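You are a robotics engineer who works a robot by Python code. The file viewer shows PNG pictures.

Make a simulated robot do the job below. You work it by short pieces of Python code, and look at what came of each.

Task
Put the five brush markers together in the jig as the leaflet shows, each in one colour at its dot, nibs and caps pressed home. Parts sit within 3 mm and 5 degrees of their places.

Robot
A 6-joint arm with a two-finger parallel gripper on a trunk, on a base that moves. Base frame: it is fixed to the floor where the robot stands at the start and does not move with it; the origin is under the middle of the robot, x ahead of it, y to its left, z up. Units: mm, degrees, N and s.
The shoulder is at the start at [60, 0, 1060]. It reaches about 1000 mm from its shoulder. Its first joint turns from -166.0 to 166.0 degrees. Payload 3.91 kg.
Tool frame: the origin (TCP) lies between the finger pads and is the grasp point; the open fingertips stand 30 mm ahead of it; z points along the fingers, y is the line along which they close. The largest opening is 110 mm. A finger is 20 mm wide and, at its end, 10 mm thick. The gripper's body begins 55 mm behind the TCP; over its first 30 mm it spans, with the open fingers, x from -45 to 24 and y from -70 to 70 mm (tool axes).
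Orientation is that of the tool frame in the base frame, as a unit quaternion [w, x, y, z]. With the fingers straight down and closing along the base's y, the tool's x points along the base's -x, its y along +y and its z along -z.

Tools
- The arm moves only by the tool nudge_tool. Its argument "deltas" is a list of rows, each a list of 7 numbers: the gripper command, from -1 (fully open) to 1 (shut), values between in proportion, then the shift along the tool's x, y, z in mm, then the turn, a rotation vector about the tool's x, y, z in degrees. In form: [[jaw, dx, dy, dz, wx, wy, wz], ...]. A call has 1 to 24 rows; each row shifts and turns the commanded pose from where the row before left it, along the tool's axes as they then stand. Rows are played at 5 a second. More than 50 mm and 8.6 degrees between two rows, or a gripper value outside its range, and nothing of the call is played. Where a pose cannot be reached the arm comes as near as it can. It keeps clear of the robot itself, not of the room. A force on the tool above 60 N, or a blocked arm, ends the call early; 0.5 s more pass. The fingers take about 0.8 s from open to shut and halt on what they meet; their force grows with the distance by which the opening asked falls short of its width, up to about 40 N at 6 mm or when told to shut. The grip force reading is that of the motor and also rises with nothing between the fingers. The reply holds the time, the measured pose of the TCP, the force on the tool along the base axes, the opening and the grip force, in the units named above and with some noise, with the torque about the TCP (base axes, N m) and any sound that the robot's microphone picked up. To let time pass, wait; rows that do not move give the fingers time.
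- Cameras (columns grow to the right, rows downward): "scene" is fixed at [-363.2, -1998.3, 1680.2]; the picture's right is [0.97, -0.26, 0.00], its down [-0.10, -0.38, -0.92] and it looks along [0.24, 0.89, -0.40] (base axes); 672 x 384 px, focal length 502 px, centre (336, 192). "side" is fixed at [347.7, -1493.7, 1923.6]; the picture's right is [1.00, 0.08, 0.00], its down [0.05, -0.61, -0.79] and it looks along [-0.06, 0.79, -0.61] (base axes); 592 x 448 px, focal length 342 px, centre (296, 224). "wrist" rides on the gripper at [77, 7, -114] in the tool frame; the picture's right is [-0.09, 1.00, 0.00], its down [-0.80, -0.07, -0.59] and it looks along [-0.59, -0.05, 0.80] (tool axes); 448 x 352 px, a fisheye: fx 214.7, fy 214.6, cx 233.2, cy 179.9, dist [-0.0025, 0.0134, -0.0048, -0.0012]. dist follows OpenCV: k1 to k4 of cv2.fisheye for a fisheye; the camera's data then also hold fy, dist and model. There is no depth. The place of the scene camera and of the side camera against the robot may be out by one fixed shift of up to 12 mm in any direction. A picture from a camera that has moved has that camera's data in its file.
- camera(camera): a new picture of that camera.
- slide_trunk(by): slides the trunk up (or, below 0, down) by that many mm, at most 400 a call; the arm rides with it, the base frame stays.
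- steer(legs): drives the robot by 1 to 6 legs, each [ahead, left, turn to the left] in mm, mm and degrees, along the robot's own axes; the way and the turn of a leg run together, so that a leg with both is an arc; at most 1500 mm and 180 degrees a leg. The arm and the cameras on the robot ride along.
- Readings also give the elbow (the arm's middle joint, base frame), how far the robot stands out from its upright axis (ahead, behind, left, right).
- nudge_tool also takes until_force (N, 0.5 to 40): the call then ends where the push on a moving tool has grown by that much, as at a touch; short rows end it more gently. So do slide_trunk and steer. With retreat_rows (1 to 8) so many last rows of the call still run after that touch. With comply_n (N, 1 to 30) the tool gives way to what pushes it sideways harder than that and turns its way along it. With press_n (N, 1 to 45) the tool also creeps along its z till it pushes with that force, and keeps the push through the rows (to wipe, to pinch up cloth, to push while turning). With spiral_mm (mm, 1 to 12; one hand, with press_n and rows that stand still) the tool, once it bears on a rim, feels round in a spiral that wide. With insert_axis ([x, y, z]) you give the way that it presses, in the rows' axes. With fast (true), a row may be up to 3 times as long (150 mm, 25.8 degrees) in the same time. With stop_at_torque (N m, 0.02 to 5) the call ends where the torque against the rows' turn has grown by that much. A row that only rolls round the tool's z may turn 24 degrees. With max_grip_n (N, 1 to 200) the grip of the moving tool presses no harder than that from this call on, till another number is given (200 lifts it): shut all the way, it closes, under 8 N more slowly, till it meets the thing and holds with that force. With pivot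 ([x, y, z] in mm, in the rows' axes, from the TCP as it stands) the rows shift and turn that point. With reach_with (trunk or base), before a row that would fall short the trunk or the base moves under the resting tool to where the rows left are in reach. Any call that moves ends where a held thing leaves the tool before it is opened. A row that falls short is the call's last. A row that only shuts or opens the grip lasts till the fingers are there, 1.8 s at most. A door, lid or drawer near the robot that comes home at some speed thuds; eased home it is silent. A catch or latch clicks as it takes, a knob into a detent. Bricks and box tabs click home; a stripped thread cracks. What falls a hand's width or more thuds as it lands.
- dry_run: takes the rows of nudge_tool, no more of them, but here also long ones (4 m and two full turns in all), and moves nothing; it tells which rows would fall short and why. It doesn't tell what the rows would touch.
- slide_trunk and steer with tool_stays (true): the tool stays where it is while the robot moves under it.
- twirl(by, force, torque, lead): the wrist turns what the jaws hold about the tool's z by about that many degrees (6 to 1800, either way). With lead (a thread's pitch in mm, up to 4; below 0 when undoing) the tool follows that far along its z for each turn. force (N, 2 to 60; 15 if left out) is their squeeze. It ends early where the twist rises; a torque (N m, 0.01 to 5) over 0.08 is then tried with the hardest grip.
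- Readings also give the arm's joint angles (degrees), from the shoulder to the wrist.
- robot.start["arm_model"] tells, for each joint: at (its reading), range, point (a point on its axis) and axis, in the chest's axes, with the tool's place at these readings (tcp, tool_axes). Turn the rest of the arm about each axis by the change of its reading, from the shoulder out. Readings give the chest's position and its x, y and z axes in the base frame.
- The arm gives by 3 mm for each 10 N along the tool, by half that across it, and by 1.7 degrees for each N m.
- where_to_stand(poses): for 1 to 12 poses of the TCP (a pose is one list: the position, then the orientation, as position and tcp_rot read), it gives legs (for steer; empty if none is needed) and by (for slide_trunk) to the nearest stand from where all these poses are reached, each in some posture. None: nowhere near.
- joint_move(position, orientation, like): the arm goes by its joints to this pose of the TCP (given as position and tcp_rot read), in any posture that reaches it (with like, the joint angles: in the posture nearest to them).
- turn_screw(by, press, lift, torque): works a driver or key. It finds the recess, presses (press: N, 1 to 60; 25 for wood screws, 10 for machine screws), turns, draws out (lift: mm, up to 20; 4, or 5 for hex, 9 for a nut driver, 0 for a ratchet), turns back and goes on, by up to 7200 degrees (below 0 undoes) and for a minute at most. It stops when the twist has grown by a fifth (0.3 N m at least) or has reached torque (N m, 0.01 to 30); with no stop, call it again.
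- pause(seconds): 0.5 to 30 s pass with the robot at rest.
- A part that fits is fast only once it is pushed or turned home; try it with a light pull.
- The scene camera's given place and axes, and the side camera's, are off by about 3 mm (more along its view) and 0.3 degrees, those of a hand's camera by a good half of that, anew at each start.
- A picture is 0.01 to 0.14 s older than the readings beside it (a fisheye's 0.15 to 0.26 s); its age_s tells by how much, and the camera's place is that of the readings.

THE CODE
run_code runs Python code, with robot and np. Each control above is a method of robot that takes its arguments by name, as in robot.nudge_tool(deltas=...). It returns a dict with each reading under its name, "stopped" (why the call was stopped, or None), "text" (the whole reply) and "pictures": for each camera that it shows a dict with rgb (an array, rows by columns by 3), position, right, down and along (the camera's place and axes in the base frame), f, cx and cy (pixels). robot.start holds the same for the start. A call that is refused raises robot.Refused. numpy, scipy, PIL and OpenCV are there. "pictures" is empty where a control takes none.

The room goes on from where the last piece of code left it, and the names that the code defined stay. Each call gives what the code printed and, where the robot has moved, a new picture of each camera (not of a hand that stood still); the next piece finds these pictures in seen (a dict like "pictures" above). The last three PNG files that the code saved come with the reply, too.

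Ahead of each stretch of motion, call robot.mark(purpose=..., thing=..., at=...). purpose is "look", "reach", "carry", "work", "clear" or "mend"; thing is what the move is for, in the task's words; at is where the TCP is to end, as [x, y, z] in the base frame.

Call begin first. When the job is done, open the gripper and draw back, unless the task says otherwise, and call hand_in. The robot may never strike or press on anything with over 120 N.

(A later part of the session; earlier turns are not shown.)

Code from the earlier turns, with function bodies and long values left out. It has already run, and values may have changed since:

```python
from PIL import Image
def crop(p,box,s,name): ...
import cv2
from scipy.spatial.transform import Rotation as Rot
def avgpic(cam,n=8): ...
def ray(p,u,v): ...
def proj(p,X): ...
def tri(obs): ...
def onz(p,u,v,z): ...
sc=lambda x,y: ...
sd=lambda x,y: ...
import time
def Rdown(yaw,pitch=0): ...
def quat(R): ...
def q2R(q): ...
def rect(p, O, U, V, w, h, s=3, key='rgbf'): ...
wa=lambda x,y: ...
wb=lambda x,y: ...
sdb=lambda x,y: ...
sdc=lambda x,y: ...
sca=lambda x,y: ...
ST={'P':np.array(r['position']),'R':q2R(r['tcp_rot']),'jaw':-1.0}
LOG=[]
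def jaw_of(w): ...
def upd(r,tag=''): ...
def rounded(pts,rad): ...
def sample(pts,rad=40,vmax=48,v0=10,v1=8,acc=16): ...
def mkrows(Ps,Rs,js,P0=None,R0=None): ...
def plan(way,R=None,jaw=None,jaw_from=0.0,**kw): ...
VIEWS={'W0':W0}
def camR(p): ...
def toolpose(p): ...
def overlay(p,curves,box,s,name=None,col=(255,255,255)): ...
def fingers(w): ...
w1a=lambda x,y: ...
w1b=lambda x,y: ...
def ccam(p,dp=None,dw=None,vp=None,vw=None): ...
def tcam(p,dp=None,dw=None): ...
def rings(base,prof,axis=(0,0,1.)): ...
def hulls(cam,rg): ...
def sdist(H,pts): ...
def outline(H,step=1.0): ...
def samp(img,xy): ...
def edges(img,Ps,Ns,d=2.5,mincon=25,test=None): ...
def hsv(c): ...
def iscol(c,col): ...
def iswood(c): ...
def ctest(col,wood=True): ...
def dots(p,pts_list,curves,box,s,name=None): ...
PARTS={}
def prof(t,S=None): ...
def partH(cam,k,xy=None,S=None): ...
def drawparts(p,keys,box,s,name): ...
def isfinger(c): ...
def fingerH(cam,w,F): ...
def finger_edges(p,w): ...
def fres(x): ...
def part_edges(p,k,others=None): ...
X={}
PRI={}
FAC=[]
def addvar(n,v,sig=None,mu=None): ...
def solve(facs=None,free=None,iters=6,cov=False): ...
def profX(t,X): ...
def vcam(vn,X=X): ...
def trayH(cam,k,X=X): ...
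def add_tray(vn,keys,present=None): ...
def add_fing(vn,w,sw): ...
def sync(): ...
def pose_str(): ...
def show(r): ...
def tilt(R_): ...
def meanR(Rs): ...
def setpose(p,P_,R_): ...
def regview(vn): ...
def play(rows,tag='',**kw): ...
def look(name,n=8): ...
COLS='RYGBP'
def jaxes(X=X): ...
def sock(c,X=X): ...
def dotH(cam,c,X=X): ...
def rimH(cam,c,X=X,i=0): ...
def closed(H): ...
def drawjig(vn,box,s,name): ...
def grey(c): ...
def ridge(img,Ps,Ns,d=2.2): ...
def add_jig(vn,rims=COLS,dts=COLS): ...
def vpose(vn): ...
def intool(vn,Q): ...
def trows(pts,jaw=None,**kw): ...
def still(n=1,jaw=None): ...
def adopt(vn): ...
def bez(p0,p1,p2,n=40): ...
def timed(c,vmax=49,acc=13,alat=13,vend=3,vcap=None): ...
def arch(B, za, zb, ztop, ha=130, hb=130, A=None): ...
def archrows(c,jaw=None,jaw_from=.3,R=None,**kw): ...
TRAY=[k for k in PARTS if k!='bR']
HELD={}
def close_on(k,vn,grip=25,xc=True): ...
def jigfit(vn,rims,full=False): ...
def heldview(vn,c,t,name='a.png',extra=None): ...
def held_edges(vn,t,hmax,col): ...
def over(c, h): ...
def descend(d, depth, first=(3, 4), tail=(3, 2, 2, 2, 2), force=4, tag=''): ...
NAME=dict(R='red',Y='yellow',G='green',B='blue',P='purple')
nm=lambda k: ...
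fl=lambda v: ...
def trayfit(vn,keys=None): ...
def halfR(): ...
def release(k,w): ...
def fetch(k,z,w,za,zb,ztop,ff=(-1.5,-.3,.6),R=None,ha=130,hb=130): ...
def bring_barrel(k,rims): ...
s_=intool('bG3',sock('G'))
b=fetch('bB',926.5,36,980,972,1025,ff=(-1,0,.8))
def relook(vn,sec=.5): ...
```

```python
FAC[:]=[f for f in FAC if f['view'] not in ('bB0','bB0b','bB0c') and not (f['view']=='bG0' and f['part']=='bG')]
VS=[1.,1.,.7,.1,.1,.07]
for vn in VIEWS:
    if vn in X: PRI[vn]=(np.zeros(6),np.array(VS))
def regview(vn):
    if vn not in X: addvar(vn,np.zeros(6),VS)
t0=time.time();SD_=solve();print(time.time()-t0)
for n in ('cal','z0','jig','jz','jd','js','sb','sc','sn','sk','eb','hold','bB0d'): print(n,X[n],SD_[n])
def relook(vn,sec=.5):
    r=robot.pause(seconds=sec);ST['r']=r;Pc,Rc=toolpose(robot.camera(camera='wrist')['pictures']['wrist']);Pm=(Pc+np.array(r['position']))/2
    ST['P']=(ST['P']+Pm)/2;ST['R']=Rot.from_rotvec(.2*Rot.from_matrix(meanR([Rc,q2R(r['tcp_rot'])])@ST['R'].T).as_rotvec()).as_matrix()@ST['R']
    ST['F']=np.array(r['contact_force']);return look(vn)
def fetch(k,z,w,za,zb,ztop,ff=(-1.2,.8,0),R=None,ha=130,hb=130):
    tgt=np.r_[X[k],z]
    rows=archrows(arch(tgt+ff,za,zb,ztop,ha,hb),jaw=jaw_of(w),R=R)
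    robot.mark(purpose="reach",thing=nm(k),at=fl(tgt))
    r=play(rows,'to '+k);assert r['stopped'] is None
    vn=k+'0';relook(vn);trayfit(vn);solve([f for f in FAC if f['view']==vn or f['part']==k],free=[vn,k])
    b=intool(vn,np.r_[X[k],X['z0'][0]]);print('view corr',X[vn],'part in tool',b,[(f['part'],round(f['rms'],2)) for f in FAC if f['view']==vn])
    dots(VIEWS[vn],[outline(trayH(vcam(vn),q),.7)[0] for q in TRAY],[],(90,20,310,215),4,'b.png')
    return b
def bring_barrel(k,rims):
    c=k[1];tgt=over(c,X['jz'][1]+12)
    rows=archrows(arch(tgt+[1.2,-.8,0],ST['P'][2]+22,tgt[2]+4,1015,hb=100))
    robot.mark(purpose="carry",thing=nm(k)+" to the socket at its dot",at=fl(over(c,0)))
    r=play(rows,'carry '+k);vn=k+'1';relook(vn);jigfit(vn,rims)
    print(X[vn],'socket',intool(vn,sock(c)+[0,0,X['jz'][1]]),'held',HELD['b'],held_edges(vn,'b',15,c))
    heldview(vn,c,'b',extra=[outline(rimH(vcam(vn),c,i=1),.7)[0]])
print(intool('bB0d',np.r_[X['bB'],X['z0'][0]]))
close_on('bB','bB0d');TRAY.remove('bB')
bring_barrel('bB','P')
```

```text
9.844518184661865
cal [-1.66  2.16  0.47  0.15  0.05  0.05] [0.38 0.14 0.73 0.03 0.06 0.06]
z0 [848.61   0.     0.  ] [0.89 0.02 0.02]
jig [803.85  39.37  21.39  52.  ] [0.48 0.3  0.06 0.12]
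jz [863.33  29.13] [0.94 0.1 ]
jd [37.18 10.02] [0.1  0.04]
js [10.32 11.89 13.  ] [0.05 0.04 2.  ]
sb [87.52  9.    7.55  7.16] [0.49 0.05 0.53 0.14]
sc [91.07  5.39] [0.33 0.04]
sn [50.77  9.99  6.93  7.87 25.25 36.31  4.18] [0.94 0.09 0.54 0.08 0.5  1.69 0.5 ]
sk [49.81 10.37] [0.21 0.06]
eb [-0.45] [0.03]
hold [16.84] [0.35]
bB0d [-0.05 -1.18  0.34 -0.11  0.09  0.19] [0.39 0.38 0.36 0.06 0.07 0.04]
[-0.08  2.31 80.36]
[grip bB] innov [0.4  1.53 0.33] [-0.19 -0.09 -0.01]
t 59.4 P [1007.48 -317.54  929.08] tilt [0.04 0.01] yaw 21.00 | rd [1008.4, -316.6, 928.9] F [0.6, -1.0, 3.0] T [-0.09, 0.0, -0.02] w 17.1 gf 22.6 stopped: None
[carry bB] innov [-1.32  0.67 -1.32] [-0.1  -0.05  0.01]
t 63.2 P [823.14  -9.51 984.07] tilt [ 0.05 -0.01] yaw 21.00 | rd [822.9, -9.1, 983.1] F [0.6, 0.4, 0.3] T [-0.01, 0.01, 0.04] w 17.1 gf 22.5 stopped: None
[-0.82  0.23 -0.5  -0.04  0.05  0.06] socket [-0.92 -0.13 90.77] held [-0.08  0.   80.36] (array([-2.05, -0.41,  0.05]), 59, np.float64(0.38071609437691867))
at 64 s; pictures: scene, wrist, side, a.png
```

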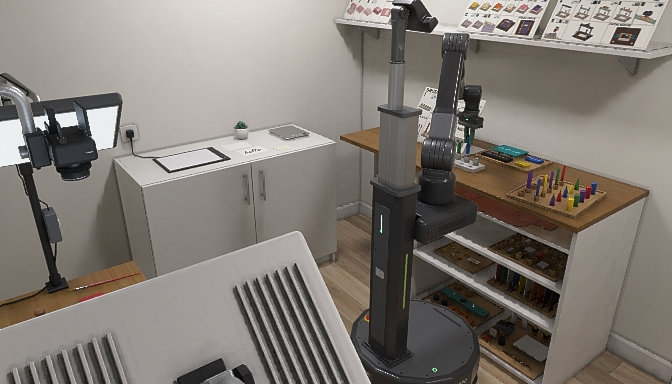

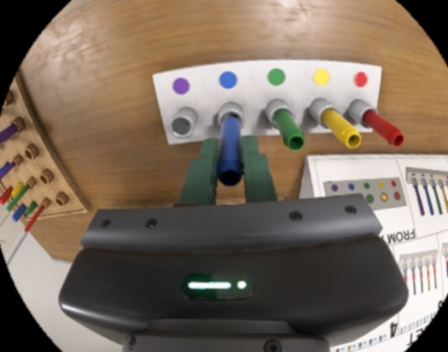

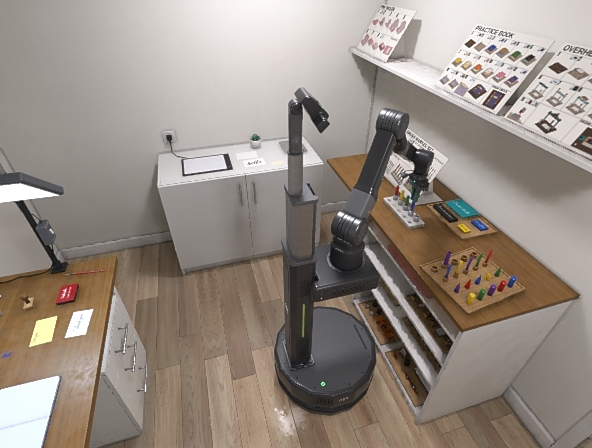

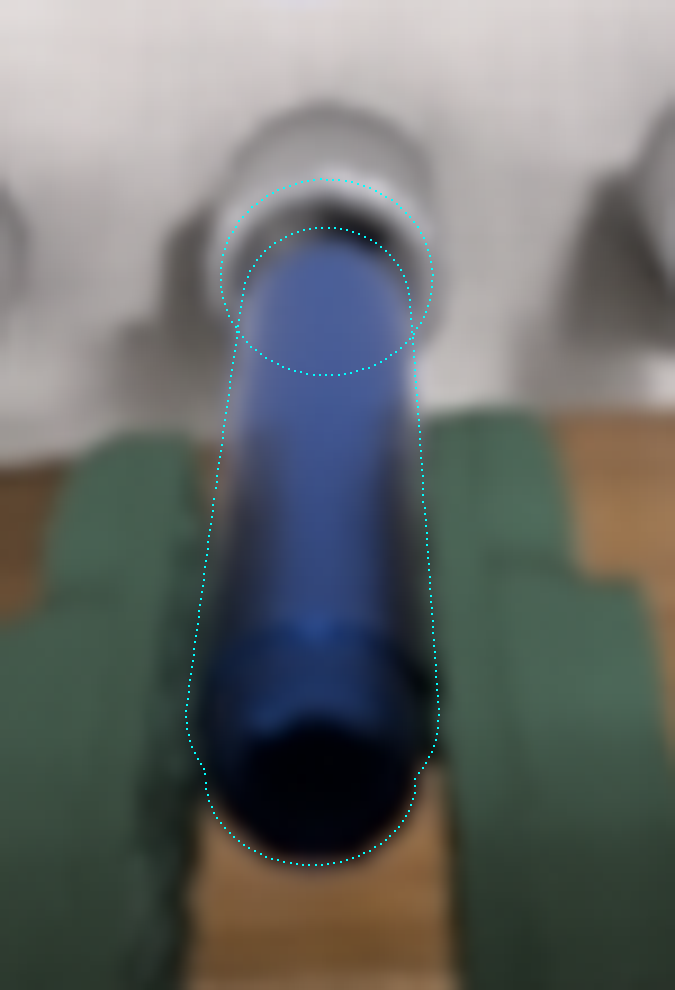

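```python
adopt('bB1');s_=intool('bB1',sock('B'))
r=descend([-.1,-.05],s_[2]-HELD['b'][2],first=(4,5),force=6,tag='bB in')
look('bB2');jigfit('bB2','P');s_=intool('bB2',sock('B'));print(X['bB2'],'socket floor in tool',s_,HELD)
assert abs(s_[2]-HELD['b'][2])<2.5
adopt('bB2');release('bB',33)
b=fetch('bP',926.5,36,980,972,1025);assert np.abs(b[:2]).max()<4
close_on('bP','bP0');TRAY.remove('bP')
bring_barrel('bP','')
```

```text
[bB in] innov [ 0.6  -0.15 30.52] [-0.11 -0.06  0.04]
t 65.1 P [822.65  -9.33 970.04] tilt [ 0.09 -0.09] yaw 21.03 | rd [822.6, -9.2, 969.3] F [0.1, -1.0, 0.9] T [-0.06, 0.03, 0.01] w 17.1 gf 22.5 stopped: stopped in row 5: the force on the tool changed by as much as was asked; the commanded pose now lies on the row's line, as far along as the tool got
   > stopped in row 5: the force on the tool changed by as much as was asked; the commanded pose now lies on the row's line, as far along as the tool got
[-0.15  0.49  0.17  0.02  0.06  0.03] socket floor in tool [ -0.3   -0.26 106.82] {'k': 'bB', 'b': array([-0.08,  0.  , 80.36])}
Traceback (most recent call last):
  File "code32", line 5, in <module>
    assert abs(s_[2]-HELD['b'][2])<2.5
           ^^^^^^^^^^^^^^^^^^^^^^^^^^^
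AssertionError
at 65 s; pictures: scene, wrist, side
```

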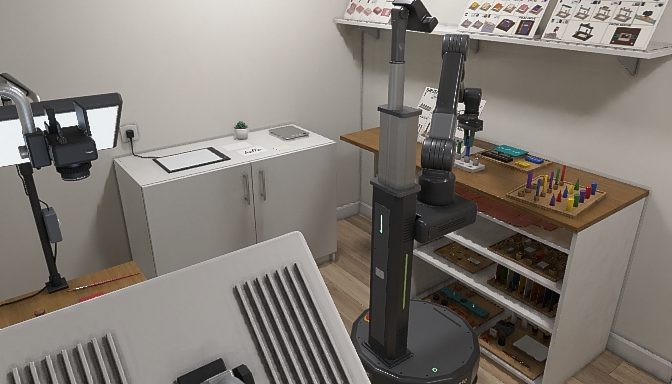

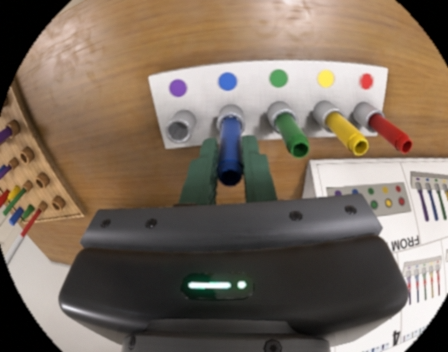

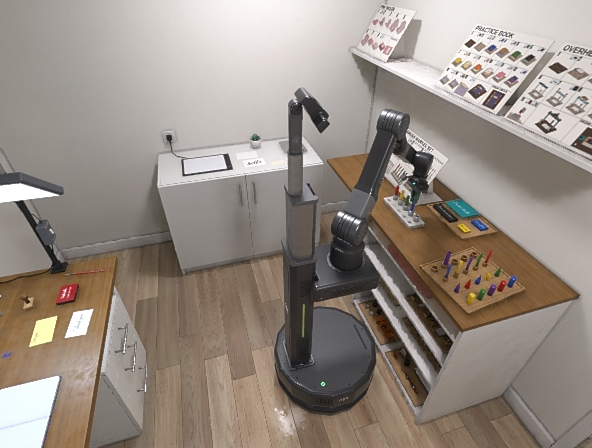

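```python
adopt('bB2');s_=intool('bB2',sock('B'))
r=descend([.35,-.25],s_[2]-HELD['b'][2],first=(.7,2.5),force=7,tag='bB in 2')
look('bB3');jigfit('bB3','P');s_=intool('bB3',sock('B'));print(X['bB3'],'socket floor in tool',s_,HELD)
assert abs(s_[2]-HELD['b'][2])<2.5
adopt('bB3');release('bB',33)
b=fetch('bP',926.5,36,980,972,1025);assert np.abs(b[:2]).max()<4
close_on('bP','bP0');TRAY.remove('bP')
bring_barrel('bP','')
```

```text
[bB in 2] innov [-0.55  0.4   2.76] [ 0.04 -0.19  0.01]
t 68.2 P [821.64  -8.78 942.44] tilt [ 0.22 -0.07] yaw 21.04 | rd [822.3, -8.8, 942.5] F [2.1, -0.2, 0.7] T [-0.04, -0.1, 0.0] w 17.1 gf 23.0 stopped: stopped in row 11: the force on the tool changed by as much as was asked; the commanded pose now lies on the row's line, as far along as the tool got
   > stopped in row 11: the force on the tool changed by as much as was asked; the commanded pose now lies on the row's line, as far along as the tool got
[-0.07 -0.05  0.14 -0.02  0.01  0.01] socket floor in tool [-0.9  -0.43 79.23] {'k': 'bB', 'b': array([-0.08,  0.  , 80.36])}
[release bB] innov [-0.53 -0.35 -0.28] [ 0.02  0.25 -0.03]
t 69.0 P [821.39  -8.94 942.48] tilt [ 0.11 -0.06] yaw 21.02 | rd [821.2, -9.0, 941.8] F [-0.7, 0.6, 0.7] T [-0.01, -0.01, -0.02] w 33.1 gf 0.1 stopped: None
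   > mean force: [0.87, 0.3, 0.34]
[to bP] innov [ 1.43 -0.62  0.44] [0.09 0.23 0.  ]
t 73.2 P [ 908.4  -370.59  926.77] tilt [ 0.04 -0.03] yaw 21.02 | rd [909.0, -371.2, 926.8] F [-0.6, -0.2, -0.8] T [0.01, 0.03, 0.02] w 36.1 gf 0.0 stopped: None
view corr [ 0.39 -2.01  0.32  0.12  0.02  0.12] part in tool [-0.21  1.17 78.6 ] [('bP', 0.47), ('cB', 0.5), ('cY', 0.5), ('nP', 0.32), ('nR', 0.26), ('kY', 0.42), ('kG', 0.46), ('kP', 0.16)]
[grip bP] innov [-1.17  0.84 -1.68] [-0.13 -0.12 -0.04]
t 75.1 P [ 908.18 -371.    925.53] tilt [ 0.04 -0.05] yaw 21.01 | rd [907.3, -369.9, 924.8] F [-0.7, 0.6, -0.5] T [0.02, -0.03, -0.02] w 17.1 gf 23.8 stopped: None
[carry bP] innov [-0.62  2.06  1.38] [0.07 0.02 0.09]
t 78.6 P [842.39 -56.22 984.42] tilt [ 0.04 -0.04] yaw 21.04 | rd [842.3, -55.9, 983.7] F [-0.1, -0.1, -0.4] T [0.0, -0.01, -0.01] w 17.0 gf 23.3 stopped: None
[-0.5   0.05 -0.39  0.04  0.04 -0.01] socket [ 0.38 -1.36 91.51] held [-0.21  0.   78.6 ] (array([-1.96, -0.02, -0.48]), 49, np.float64(0.673958836989512))
at 79 s; pictures: scene, wrist, side, b.png, a.png
```

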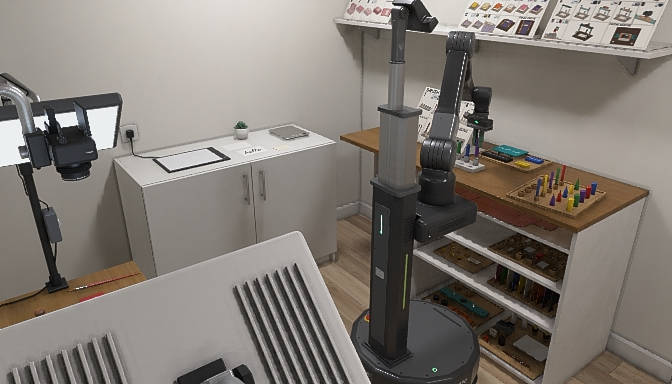

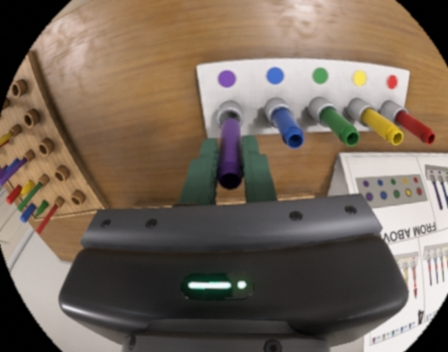

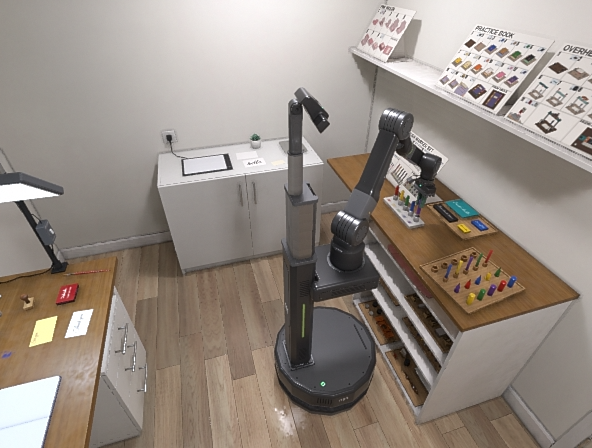

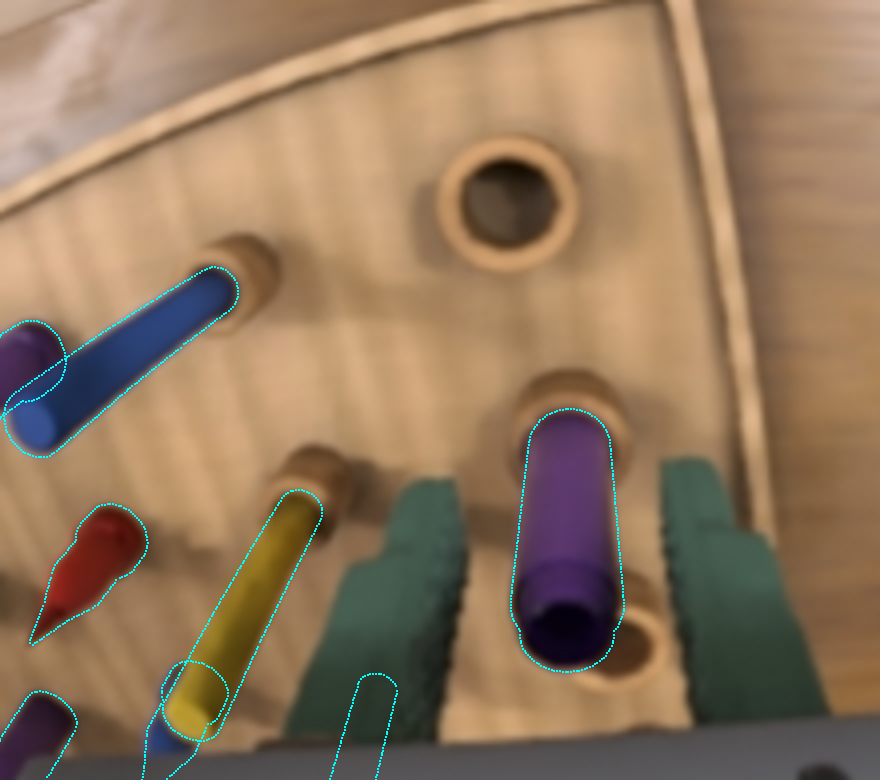

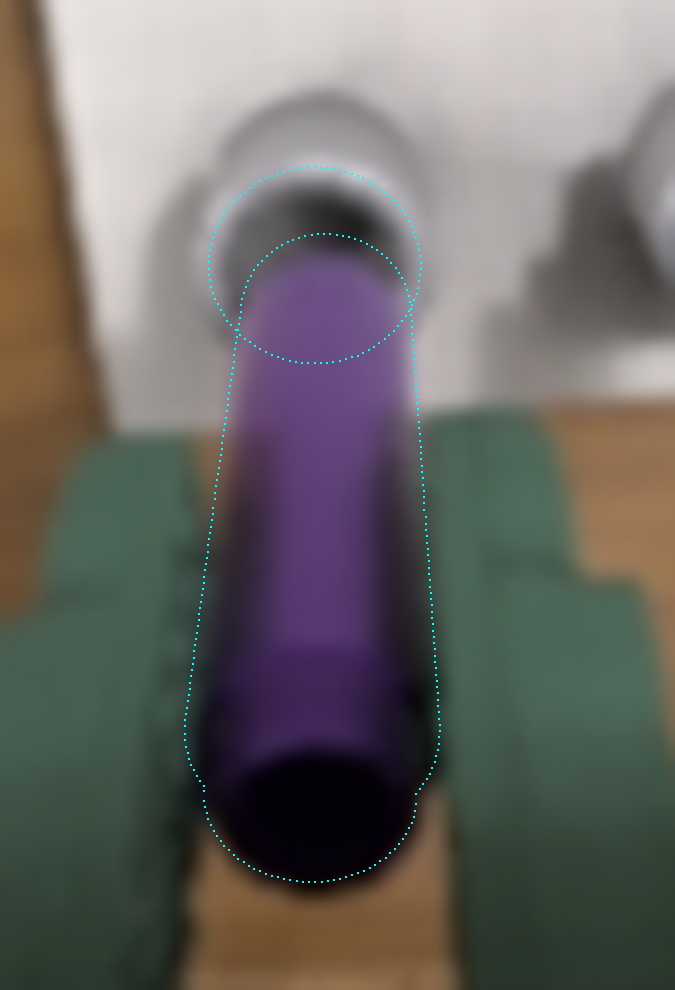

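```python
def zrows(zs,d=(0,0),fr=(.7,.3)):
    return [[ST['jaw'],float(d[0]*(fr[i] if i<len(fr) else 0)),float(d[1]*(fr[i] if i<len(fr) else 0)),float(z),0,0,0] for i,z in enumerate(zs)]
adopt('bP1');HELD['b']=np.array([-.8,0,77.]);s_=intool('bP1',sock('P'));print(s_)
r=play(zrows([4,5,4,2,1.5,1.5,2,4,5,5,4,3,2,2,2],(1.15,-1.3)),'bP in',until_force=9)
look('bP2');jigfit('bP2','');s_=intool('bP2',sock('P'));print(X['bP2'],'socket floor in tool',s_,HELD)
crop(VIEWS['bP2'],(170,60,448,200),5,'a.png')
```

```text
[  0.38  -1.37 120.63]
[bP in] innov [ 1.08 -0.26  2.07] [ 0.22  0.19 -0.02]
t 82.4 P [841.45 -57.82 939.02] tilt [-0.01  0.02] yaw 21.04 | rd [842.3, -58.0, 939.8] F [-1.9, 0.6, 8.0] T [0.02, 0.12, -0.02] w 17.0 gf 23.6 stopped: None
[ 0.06 -0.69  0.64  0.13  0.06 -0.02] socket floor in tool [-0.68  0.4  76.3 ] {'k': 'bP', 'b': array([-0.8,  0. , 77. ])}
at 82 s; pictures: scene, wrist, side, a.png
```

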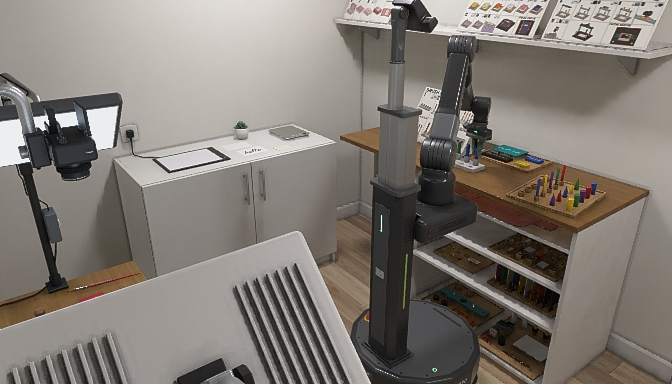

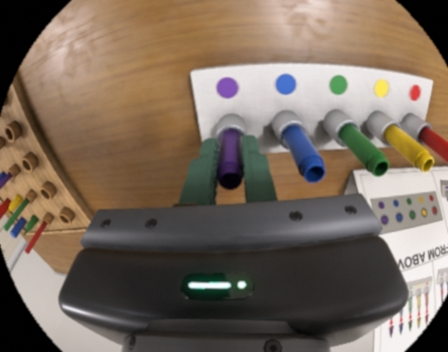

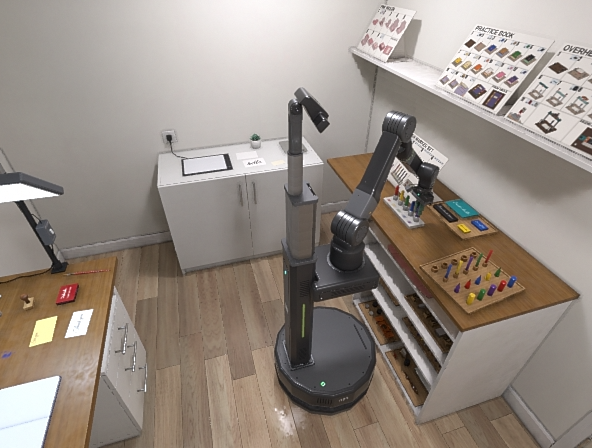

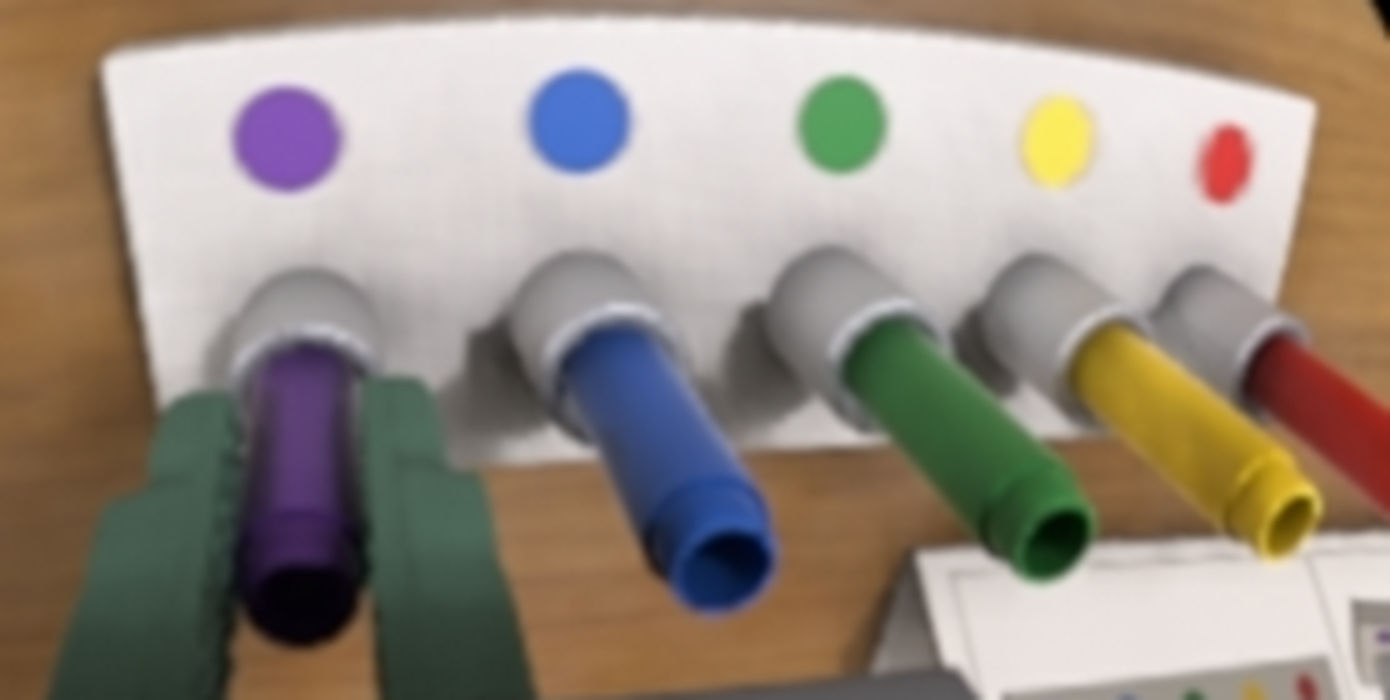

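```python
addvar('bt',[87.,9.,7.5,7.3,5.9],[3,.5,3,1,1])  # height, body r, neck length, neck r, bore r
for c in COLS: addvar('m'+c,[0,0],.7)
def baxis(c,X=X): return np.r_[X['m'+c],X['bt'][0]]
def mouth(c,X=X): return sock(c,X)+baxis(c,X)
def jbH(cam,c,X=X):
    s=X['bt'];return hulls(cam,rings(sock(c,X),[(30,s[1]),(55,s[1]),(s[0]-s[2],s[1]),(s[0]-s[2],s[3]),(s[0],s[3])],baxis(c,X)))
def boreH(cam,c,X=X): return hulls(cam,rings(mouth(c,X),[(0,X['bt'][4])]))
def add_jb(vn,cs):
    cam=vcam(vn);img=VIEWS[vn]['rgbf'];FAC[:]=[f for f in FAC if not(f.get('view')==vn and f.get('part','').startswith('m'))]
    for c in cs:
        Ps,Ns=outline(jbH(cam,c),1.);k=sdist(rimH(cam,c,i=2),Ps)>2
        e=edges(img,Ps[k],Ns[k],2.2,25,lambda ci,co:iscol(ci,c)&(iswood(co)|grey(co)))
        if len(e)>15: FAC.append(dict(view=vn,part='mo'+c,e=e,v=['cal',vn,'jig','jz','bt','m'+c,'eb'],sig=.25*np.sqrt(len(e)/6),f=lambda X,c=c,e=e:sdist(jbH(vcam(vn,X),c,X),e)-X['eb'][0]))
        Ps,Ns=outline(boreH(cam,c),.8);e=edges(img,Ps,Ns,1.5,20,lambda ci,co:iscol(co,c)&(co.max(1)>ci.max(1)+15))
        if len(e)>15: FAC.append(dict(view=vn,part='mi'+c,e=e,v=['cal',vn,'jig','jz','bt','m'+c,'eb'],sig=.25*np.sqrt(len(e)/4),f=lambda X,c=c,e=e:sdist(boreH(vcam(vn,X),c,X),e)-X['eb'][0]))
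JV={'bY1':'R','bY3':'R','bG1':'RY','bG3':'RY','bB1':'RYG','bB3':'RYG','bP1':'RYGB','bP2':'YGB'}
for it in range(2):
    for vn,cs in JV.items(): add_jb(vn,cs)
    jf=[f for f in FAC if f['part'][0] in 'jm'];SD_=solve(jf,free=['bt']+['m'+c for c in COLS]+list(JV))
t0=time.time();SD_=solve(iters=3);print(time.time()-t0)
for n in ['cal','z0','jig','jz','bt','sb','sc','sn','sk','eb']+['m'+c for c in COLS]: print(n,X[n],SD_.get(n))
print([(f['view'],f['part'],len(f['e']),round(f['rms'],2)) for f in FAC if f['part'][0]=='m'])
cam=vcam('bP2')
dots(VIEWS['bP2'],[f['e'] for f in FAC if f['view']=='bP2'],[q for c in 'YGB' for q in closed(jbH(cam,c)[2:]+boreH(cam,c))],(270,110,445,195),8,'a.png')
```

```text
7.597549676895142
cal [-1.67  2.09  0.43  0.12  0.05  0.05] [0.37 0.13 0.73 0.03 0.05 0.06]
z0 [848.64   0.     0.  ] [0.87 0.02 0.02]
jig [803.97  39.37  21.38  52.03] [0.44 0.26 0.06 0.1 ]
jz [863.25  29.15] [0.89 0.09]
bt [85.97  9.04  6.93  6.66  6.03] [0.23 0.04 0.19 0.07 0.05]
sb [87.49  9.04  7.59  7.2 ] [0.44 0.05 0.48 0.13]
sc [91.13  5.43] [0.3  0.03]
sn [51.45 10.05  7.35  7.92 25.26 36.85  4.04] [0.97 0.08 0.51 0.08 0.46 1.54 0.45]
sk [49.9  10.44] [0.19 0.06]
eb [-0.5] [0.03]
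mR [0.44 0.41] [0.1  0.13]
mY [0.24 0.14] [0.11 0.13]
mG [0.36 0.13] [0.11 0.12]
mB [0.2  0.65] [0.13 0.13]
mP [0. 0.] None
[('bY1', 'moR', 57, 0.4), ('bY1', 'miR', 33, 0.27), ('bY3', 'moR', 74, 0.37), ('bY3', 'miR', 33, 0.22), ('bG1', 'moR', 71, 0.36), ('bG1', 'miR', 32, 0.15), ('bG1', 'moY', 43, 0.68), ('bG1', 'miY', 54, 0.2), ('bG3', 'moR', 94, 0.44), ('bG3', 'miR', 32, 0.16), ('bG3', 'moY', 88, 0.47), ('bG3', 'miY', 33, 0.12), ('bB1', 'moR', 76, 0.36), ('bB1', 'miR', 21, 0.15), ('bB1', 'moY', 60, 0.91), ('bB1', 'miY', 47, 0.14), ('bB1', 'moG', 44, 0.47), ('bB1', 'miG', 23, 0.14), ('bB3', 'moR', 93, 0.47), ('bB3', 'miR', 19, 0.12), ('bB3', 'moY', 87, 0.61), ('bB3', 'miY', 27, 0.18), ('bB3', 'moG', 40, 0.38), ('bB3', 'miG', 42, 0.2), ('bP1', 'moR', 76, 0.35), ('bP1', 'miR', 17, 0.17), ('bP1', 'moY', 57, 0.55), ('bP1', 'miY', 35, 0.23), ('bP1', 'moG', 36, 0.34), ('bP1', 'miG', 30, 0.11), ('bP1', 'moB', 59, 0.37), ('bP1', 'miB', 23, 0.1), ('bP2', 'moY', 94, 0.66), ('bP2', 'miY', 21, 0.23), ('bP2', 'moG', 79, 0.53), ('bP2', 'miG', 26, 0.08), ('bP2', 'moB', 65, 0.41), ('bP2', 'miB', 26, 0.11)]
at 82 s; pictures: a.png
```

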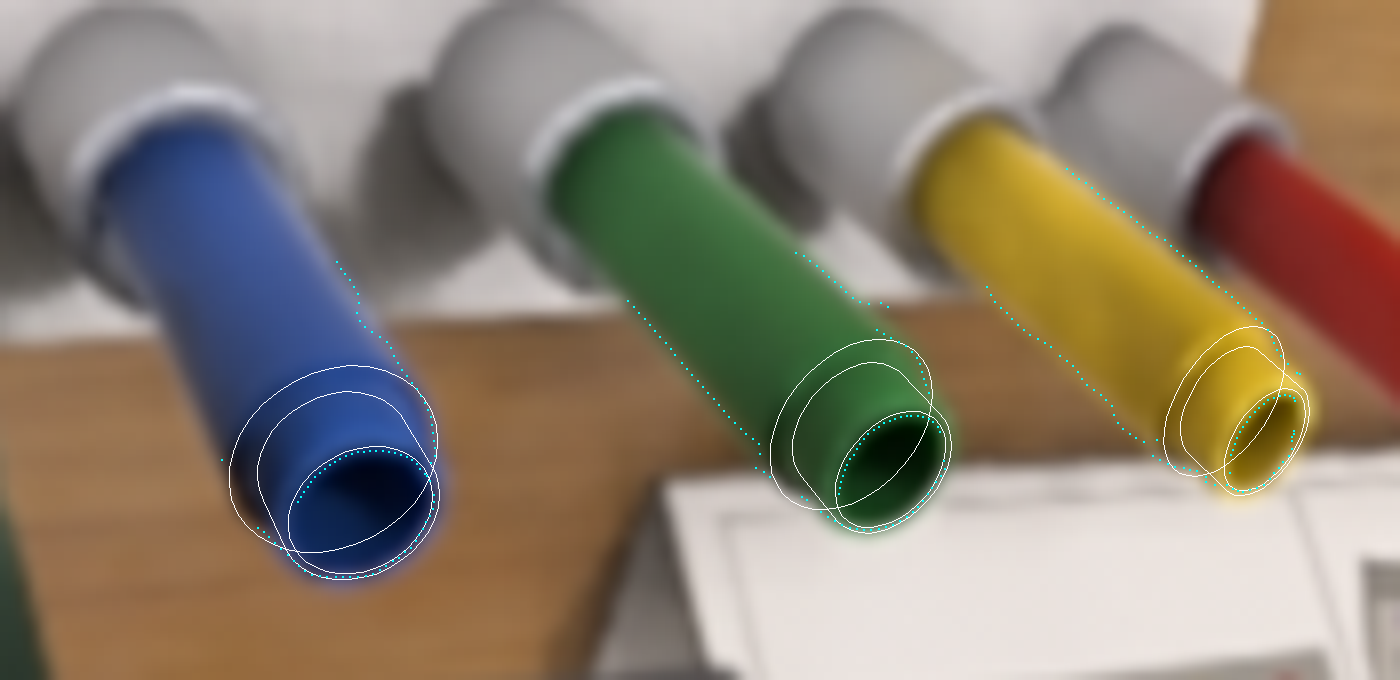

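```python
for k in PARTS:
    if k[0] in 'bc': addvar('l'+k,[0,0],.8)
def trayH(cam,k,X=X):
    ax=np.r_[X['l'+k],90.] if k[0] in 'bc' else (0,0,1.)
    return hulls(cam,rings([X[k][0],X[k][1],X['z0'][0]],profX(k[0],X),ax))
for f in FAC:
    if f['part'] in PARTS and f['part'][0] in 'bc' and 'l'+f['part'] not in f['v']: f['v'].append('l'+f['part'])
_add_tray=add_tray
def add_tray(vn,keys,present=None):
    new=_add_tray(vn,keys,present)
    for f in new:
        if f['part'][0] in 'bc': f['v'].append('l'+f['part'])
    return new
SD_=solve(iters=3)
for k in PARTS: print(k,X[k],X.get('l'+k),SD_.get('l'+k))
for n in ['cal','z0','sb','sc','sn','sk']: print(n,X[n],SD_.get(n))
adopt('bP2');ST['P'][2]-=2.0   # the push of 8 N lies in the commanded pose
release('bP',33)
b=fetch('cR',954,28,982,990,1035,ff=(-1.,1.2,0));assert np.abs(b[:2]).max()<4
print(X['lcR'])
```

```text
bG [ 859.72 -397.33] [1.11 0.15] [0.53 0.63]
bP [ 908.28 -371.04] [0.71 0.14] [0.39 0.3 ]
bR [ 957.56 -344.75] [0.31 0.12] [0.43 0.36]
bB [1006.99 -318.  ] [ 0.55 -0.06] [0.37 0.3 ]
bY [1055.27 -292.13] [1.05 0.32] [0.53 0.39]
cB [ 891.54 -454.75] [-0.06  0.04] [0.27 0.34]
cY [ 940.53 -427.94] [ 0.19 -0.24] [0.3  0.34]
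cP [ 990.01 -401.79] [0.08 0.01] [0.28 0.31]
cG [1039.34 -375.18] [-0.24 -0.04] [0.41 0.37]
cR [1087.88 -348.69] [-0.12  0.18] [0.65 0.37]
nP [ 922.28 -511.75] None None
nR [ 971.98 -485.79] None None
nB [1021.25 -459.26] None None
nY [1070.41 -432.57] None None
nG [1119.6  -405.91] None None
kY [ 953.48 -569.31] None None
kG [1002.89 -542.71] None None
kP [1052.23 -516.39] None None
kR [1101.38 -489.63] None None
kB [1150.47 -462.91] None None
cal [-1.74  2.11  0.48  0.12  0.07  0.06] [0.37 0.13 0.73 0.03 0.06 0.06]
z0 [848.6   0.    0. ] [0.87 0.02 0.02]
sb [87.29  9.04  7.51  7.18] [0.46 0.05 0.47 0.13]
sc [91.12  5.43] [0.31 0.03]
sn [51.58 10.05  7.62  7.92 25.28 37.18  3.94] [1.02 0.08 0.52 0.08 0.46 1.49 0.44]
sk [49.92 10.44] [0.19 0.06]
[release bP] innov [0.43 0.26 1.43] [-0.    0.29 -0.03]
t 83.6 P [841.67 -58.27 937.85] tilt [-0.08  0.02] yaw 21.04 | rd [842.5, -57.4, 939.1] F [0.6, -1.4, 0.3] T [0.01, -0.01, 0.02] w 33.0 gf 0.1 stopped: None
   > mean force: [-0.64, 0.25, 0.87]
[to cR] innov [ 1.97 -0.37 -0.2 ] [-0.   -0.06 -0.06]
t 87.8 P [1088.85 -347.71  953.88] tilt [-0.07  0.02] yaw 21.02 | rd [1089.0, -347.5, 953.8] F [-0.7, -0.3, 0.8] T [0.0, -0.02, -0.01] w 28.2 gf 0.1 stopped: None
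view corr [-0.33 -1.87  0.01  0.02 -0.08  0.14] part in tool [ -0.03   0.58 105.35] [('cP', 1.0), ('cG', 0.8), ('cR', 0.52), ('nB', 0.18), ('nY', 0.4), ('nG', 0.28), ('kG', 0.33), ('kP', 0.25), ('kR', 0.34), ('kB', 0.35)]
[-0.12  0.18]
at 88 s; pictures: scene, wrist, side, b.png
```

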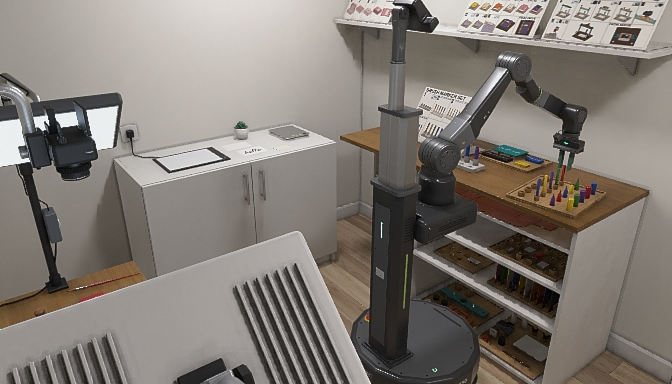

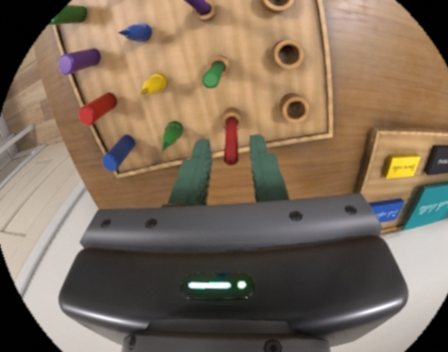

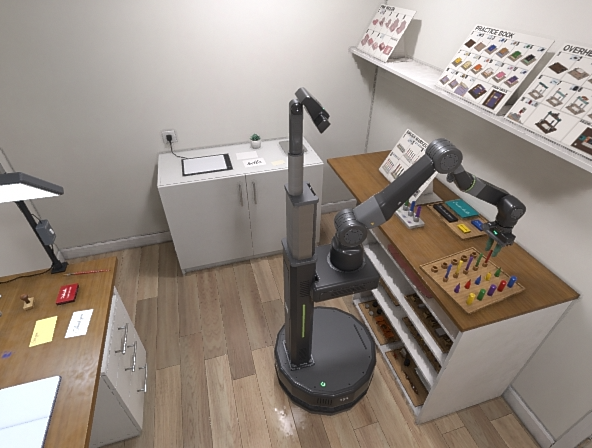

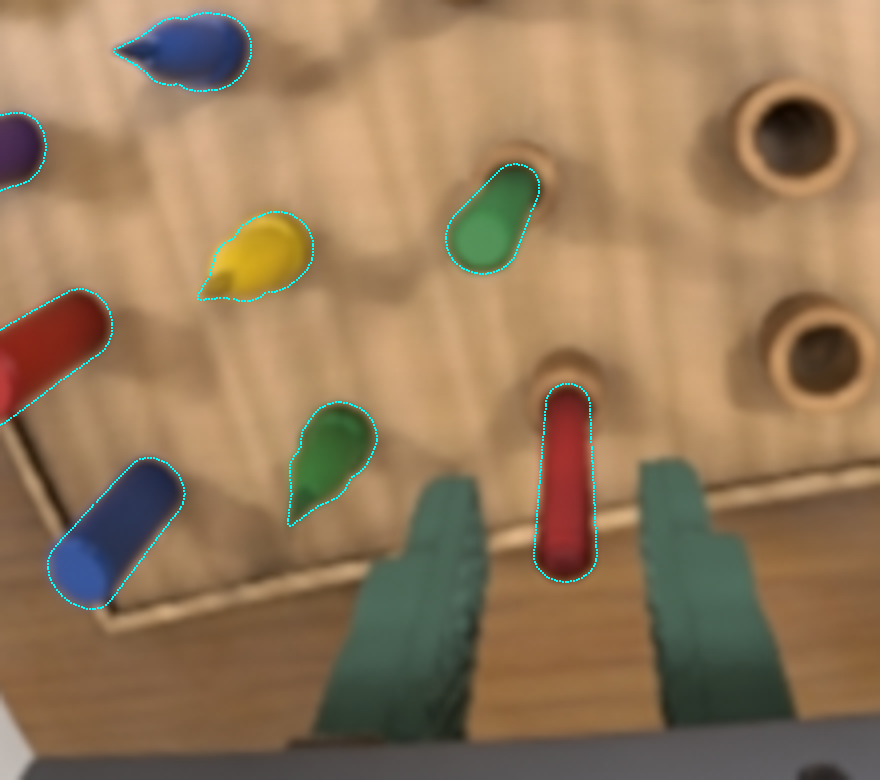

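```python
def gripped(k):
    vn=k+'g';look(vn);trayfit(vn,[q for q in TRAY if q!=k]);adopt(vn)
    b=intool(vn,np.r_[X[k],X['z0'][0]]);print('after grip: foot in tool',b,'before',HELD['b']);HELD['b']=np.array([b[0],0,b[2]]);TRAY.remove(k)
    return b
def overm(c,h):  # TCP so that the held foot is h above the mouth of barrel c
    return mouth(c)+[0,0,h]-ST['R']@HELD['b']
def bring(k,h,za,ztop,hend,ha=200,hb=100,ff=(1.,-1.,0)):
    c=k[1];tgt=overm(c,h)
    rows=archrows(arch(tgt+ff,ST['P'][2]+za,tgt[2]+3,ztop,ha=ha,hb=hb))
    robot.mark(purpose="carry",thing=nm(k)+" to the "+NAME[c]+" barrel",at=fl(overm(c,hend)))
    r=play(rows,'carry '+k);assert r['stopped'] is None
    vn=k+'1';relook(vn);jigfit(vn,'');adopt(vn)
    m=intool(vn,mouth(c));print('view corr',X[vn],'mouth in tool',m,'held',HELD['b'],[round(f['rms'],2) for f in FAC if f['view']==vn])
    return m
close_on('cR','cR0',grip=20);gripped('cR');HELD['b'][2]-=1.2
heldview('cRg','R','c','b.png')
m=bring('cR',12,20,1092,-72)
heldview('cR1','R','c',extra=[outline(boreH(vcam('cR1'),'R'),.7)[0]])
crop(VIEWS['cR1'],(205,80,260,150),14,'c.png')
```

```text
[grip cR] innov [-0.91  2.94  0.12] [0.08 0.22 0.04]
t 90.1 P [1088.09 -346.03  953.99] tilt [-0.11  0.04] yaw 21.02 | rd [1086.9, -345.8, 953.6] F [0.0, -0.3, -0.6] T [-0.01, -0.02, 0.01] w 9.1 gf 21.5 stopped: None
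after grip: foot in tool [ -0.    -1.04 105.86] before [ -0.03   0.   105.35]
[carry cR] innov [-3.49  0.58 -0.61] [0.03 0.12 0.08]
t 94.8 P [ 764.22  136.02 1065.39] tilt [-0.14  0.05] yaw 21.04 | rd [764.1, 135.7, 1064.5] F [-0.4, 0.3, 1.3] T [0.0, 0.02, 0.0] w 9.1 gf 21.6 stopped: None
view corr [ 0.11  0.61  0.5   0.02 -0.02 -0.01] mouth in tool [ -2.11  -1.07 116.69] held [ -0.     0.   104.66] [0.17, 0.09, 0.15, 0.11, 0.09]
at 95 s; pictures: scene, wrist, side, b.png, a.png, c.png
```

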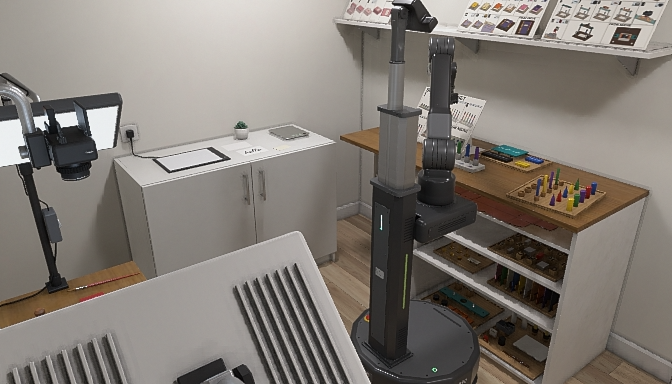

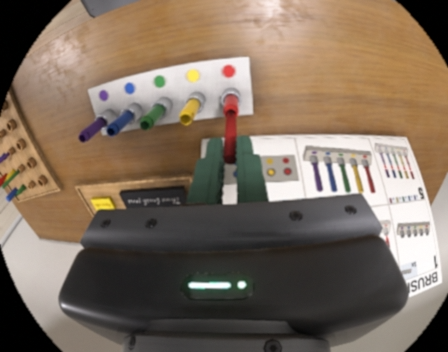

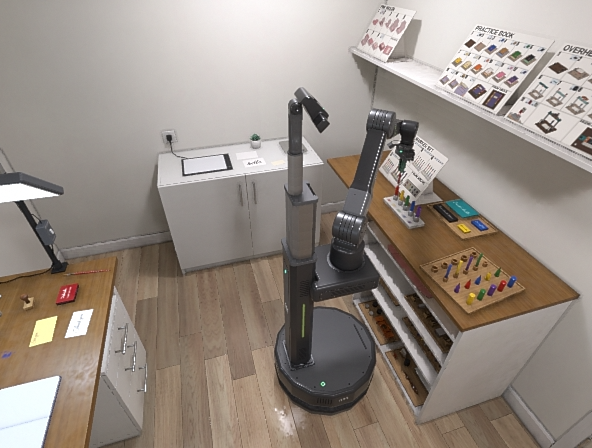

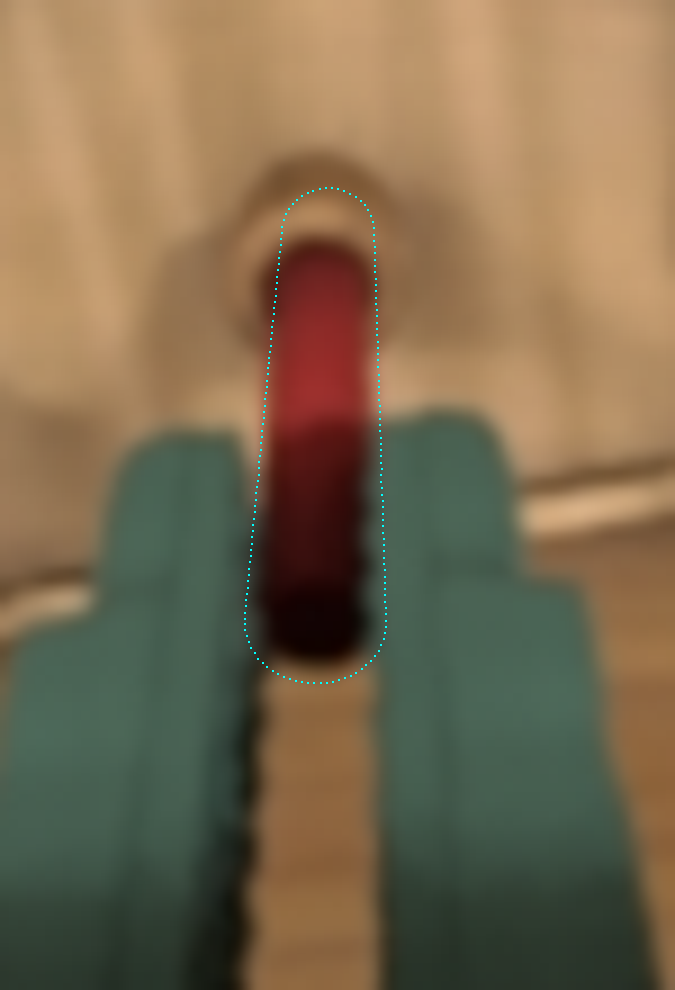

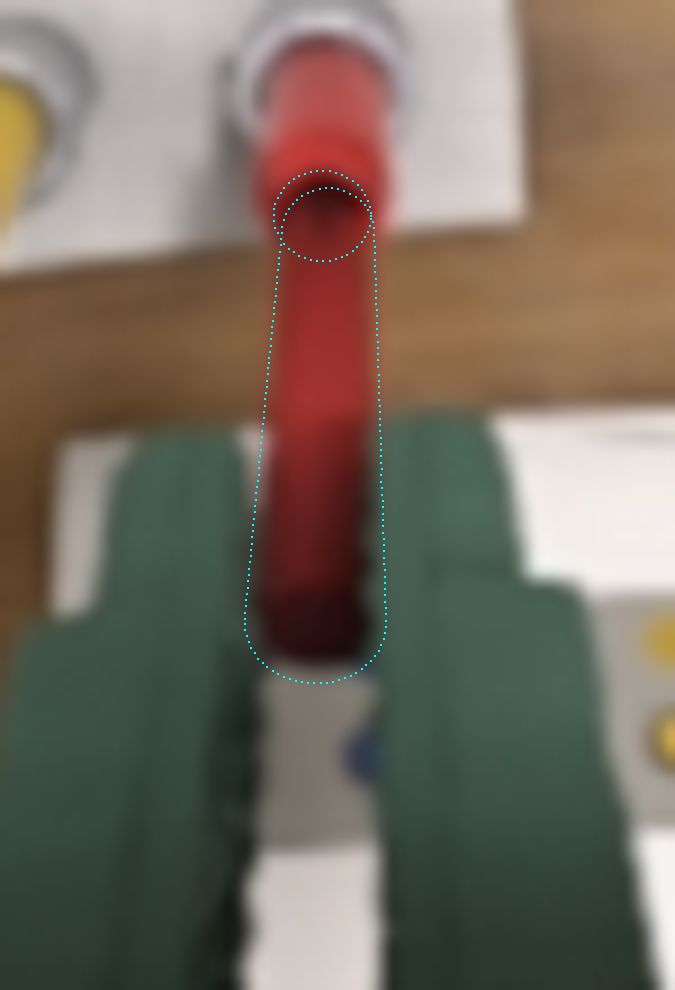

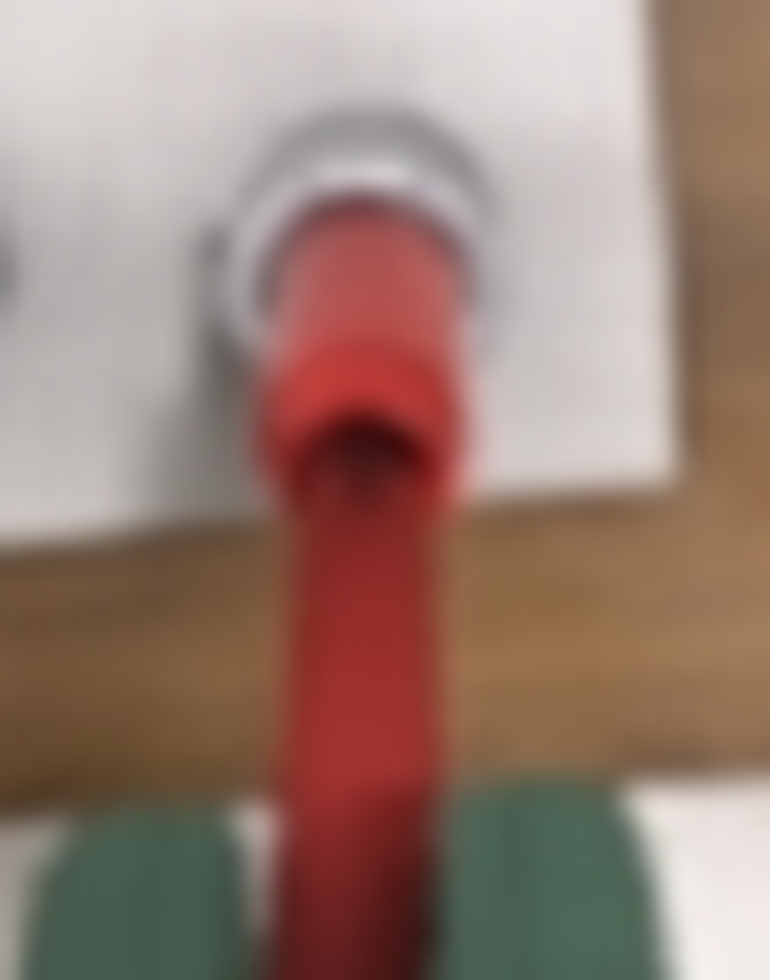

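```python
def settle(vn,n=4,N=10):
    r=play(still(n),'settle');return look(vn,N)
settle('cR2',N=20);jigfit('cR2','');adopt('cR2')
print('mouth',intool('cR1',mouth('R')),intool('cR2',mouth('R')))
def enh(p,box,s,name,lo=0,hi=200):
    a=p['rgbf'][box[1]:box[3],box[0]:box[2]];a=cv2.resize(a.astype(np.float32),None,fx=s,fy=s,interpolation=cv2.INTER_CUBIC)
    out=[np.clip((a-lo)/(hi-lo)*255,0,255)]+[np.repeat(np.clip((a[...,i:i+1]-l)/(h-l)*255,0,255),3,2) for i,l,h in ((0,40,200),(1,10,90))]
    Image.fromarray(np.hstack(out).astype(np.uint8)).save(name)
enh(VIEWS['cR2'],(218,98,246,135),16,'a.png')
print(VIEWS['cR2']['rgbf'][106:126,230:233].mean(1).round(0).tolist())
tc=tcam(VIEWS['cR2']);print(proj(tc,HELD['b']+[5,0,0]),proj(tc,HELD['b']+[0,0,0]))
```

```text
[settle] innov [-0.16 -0.48 -0.6 ] [-0.03  0.07  0.  ]
t 96.2 P [ 764.37  136.68 1065.7 ] tilt [-0.17  0.03] yaw 21.04 | rd [764.2, 135.8, 1064.6] F [-0.1, -1.2, -0.6] T [0.01, 0.01, -0.01] w 9.1 gf 22.0 stopped: None
   > mean force: [0.01, 0.06, 0.1]
mouth [ -2.11  -1.07 116.69] [ -2.08  -1.11 116.75]
[[185.0, 58.0, 54.0], [186.0, 56.0, 53.0], [167.0, 49.0, 46.0], [124.0, 32.0, 31.0], [80.0, 17.0, 17.0], [62.0, 15.0, 15.0], [67.0, 20.0, 20.0], [79.0, 25.0, 25.0], [92.0, 29.0, 27.0], [103.0, 31.0, 29.0], [113.0, 34.0, 32.0], [122.0, 37.0, 34.0], [129.0, 39.0, 36.0], [135.0, 40.0, 37.0], [139.0, 42.0, 39.0], [143.0, 43.0, 40.0], [145.0, 44.0, 41.0], [148.0, 45.0, 42.0], [150.0, 46.0, 43.0], [151.0, 46.0, 43.0]]
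[230.97 111.25] [231.41 115.65]
at 96 s; pictures: scene, wrist, side, a.png
```

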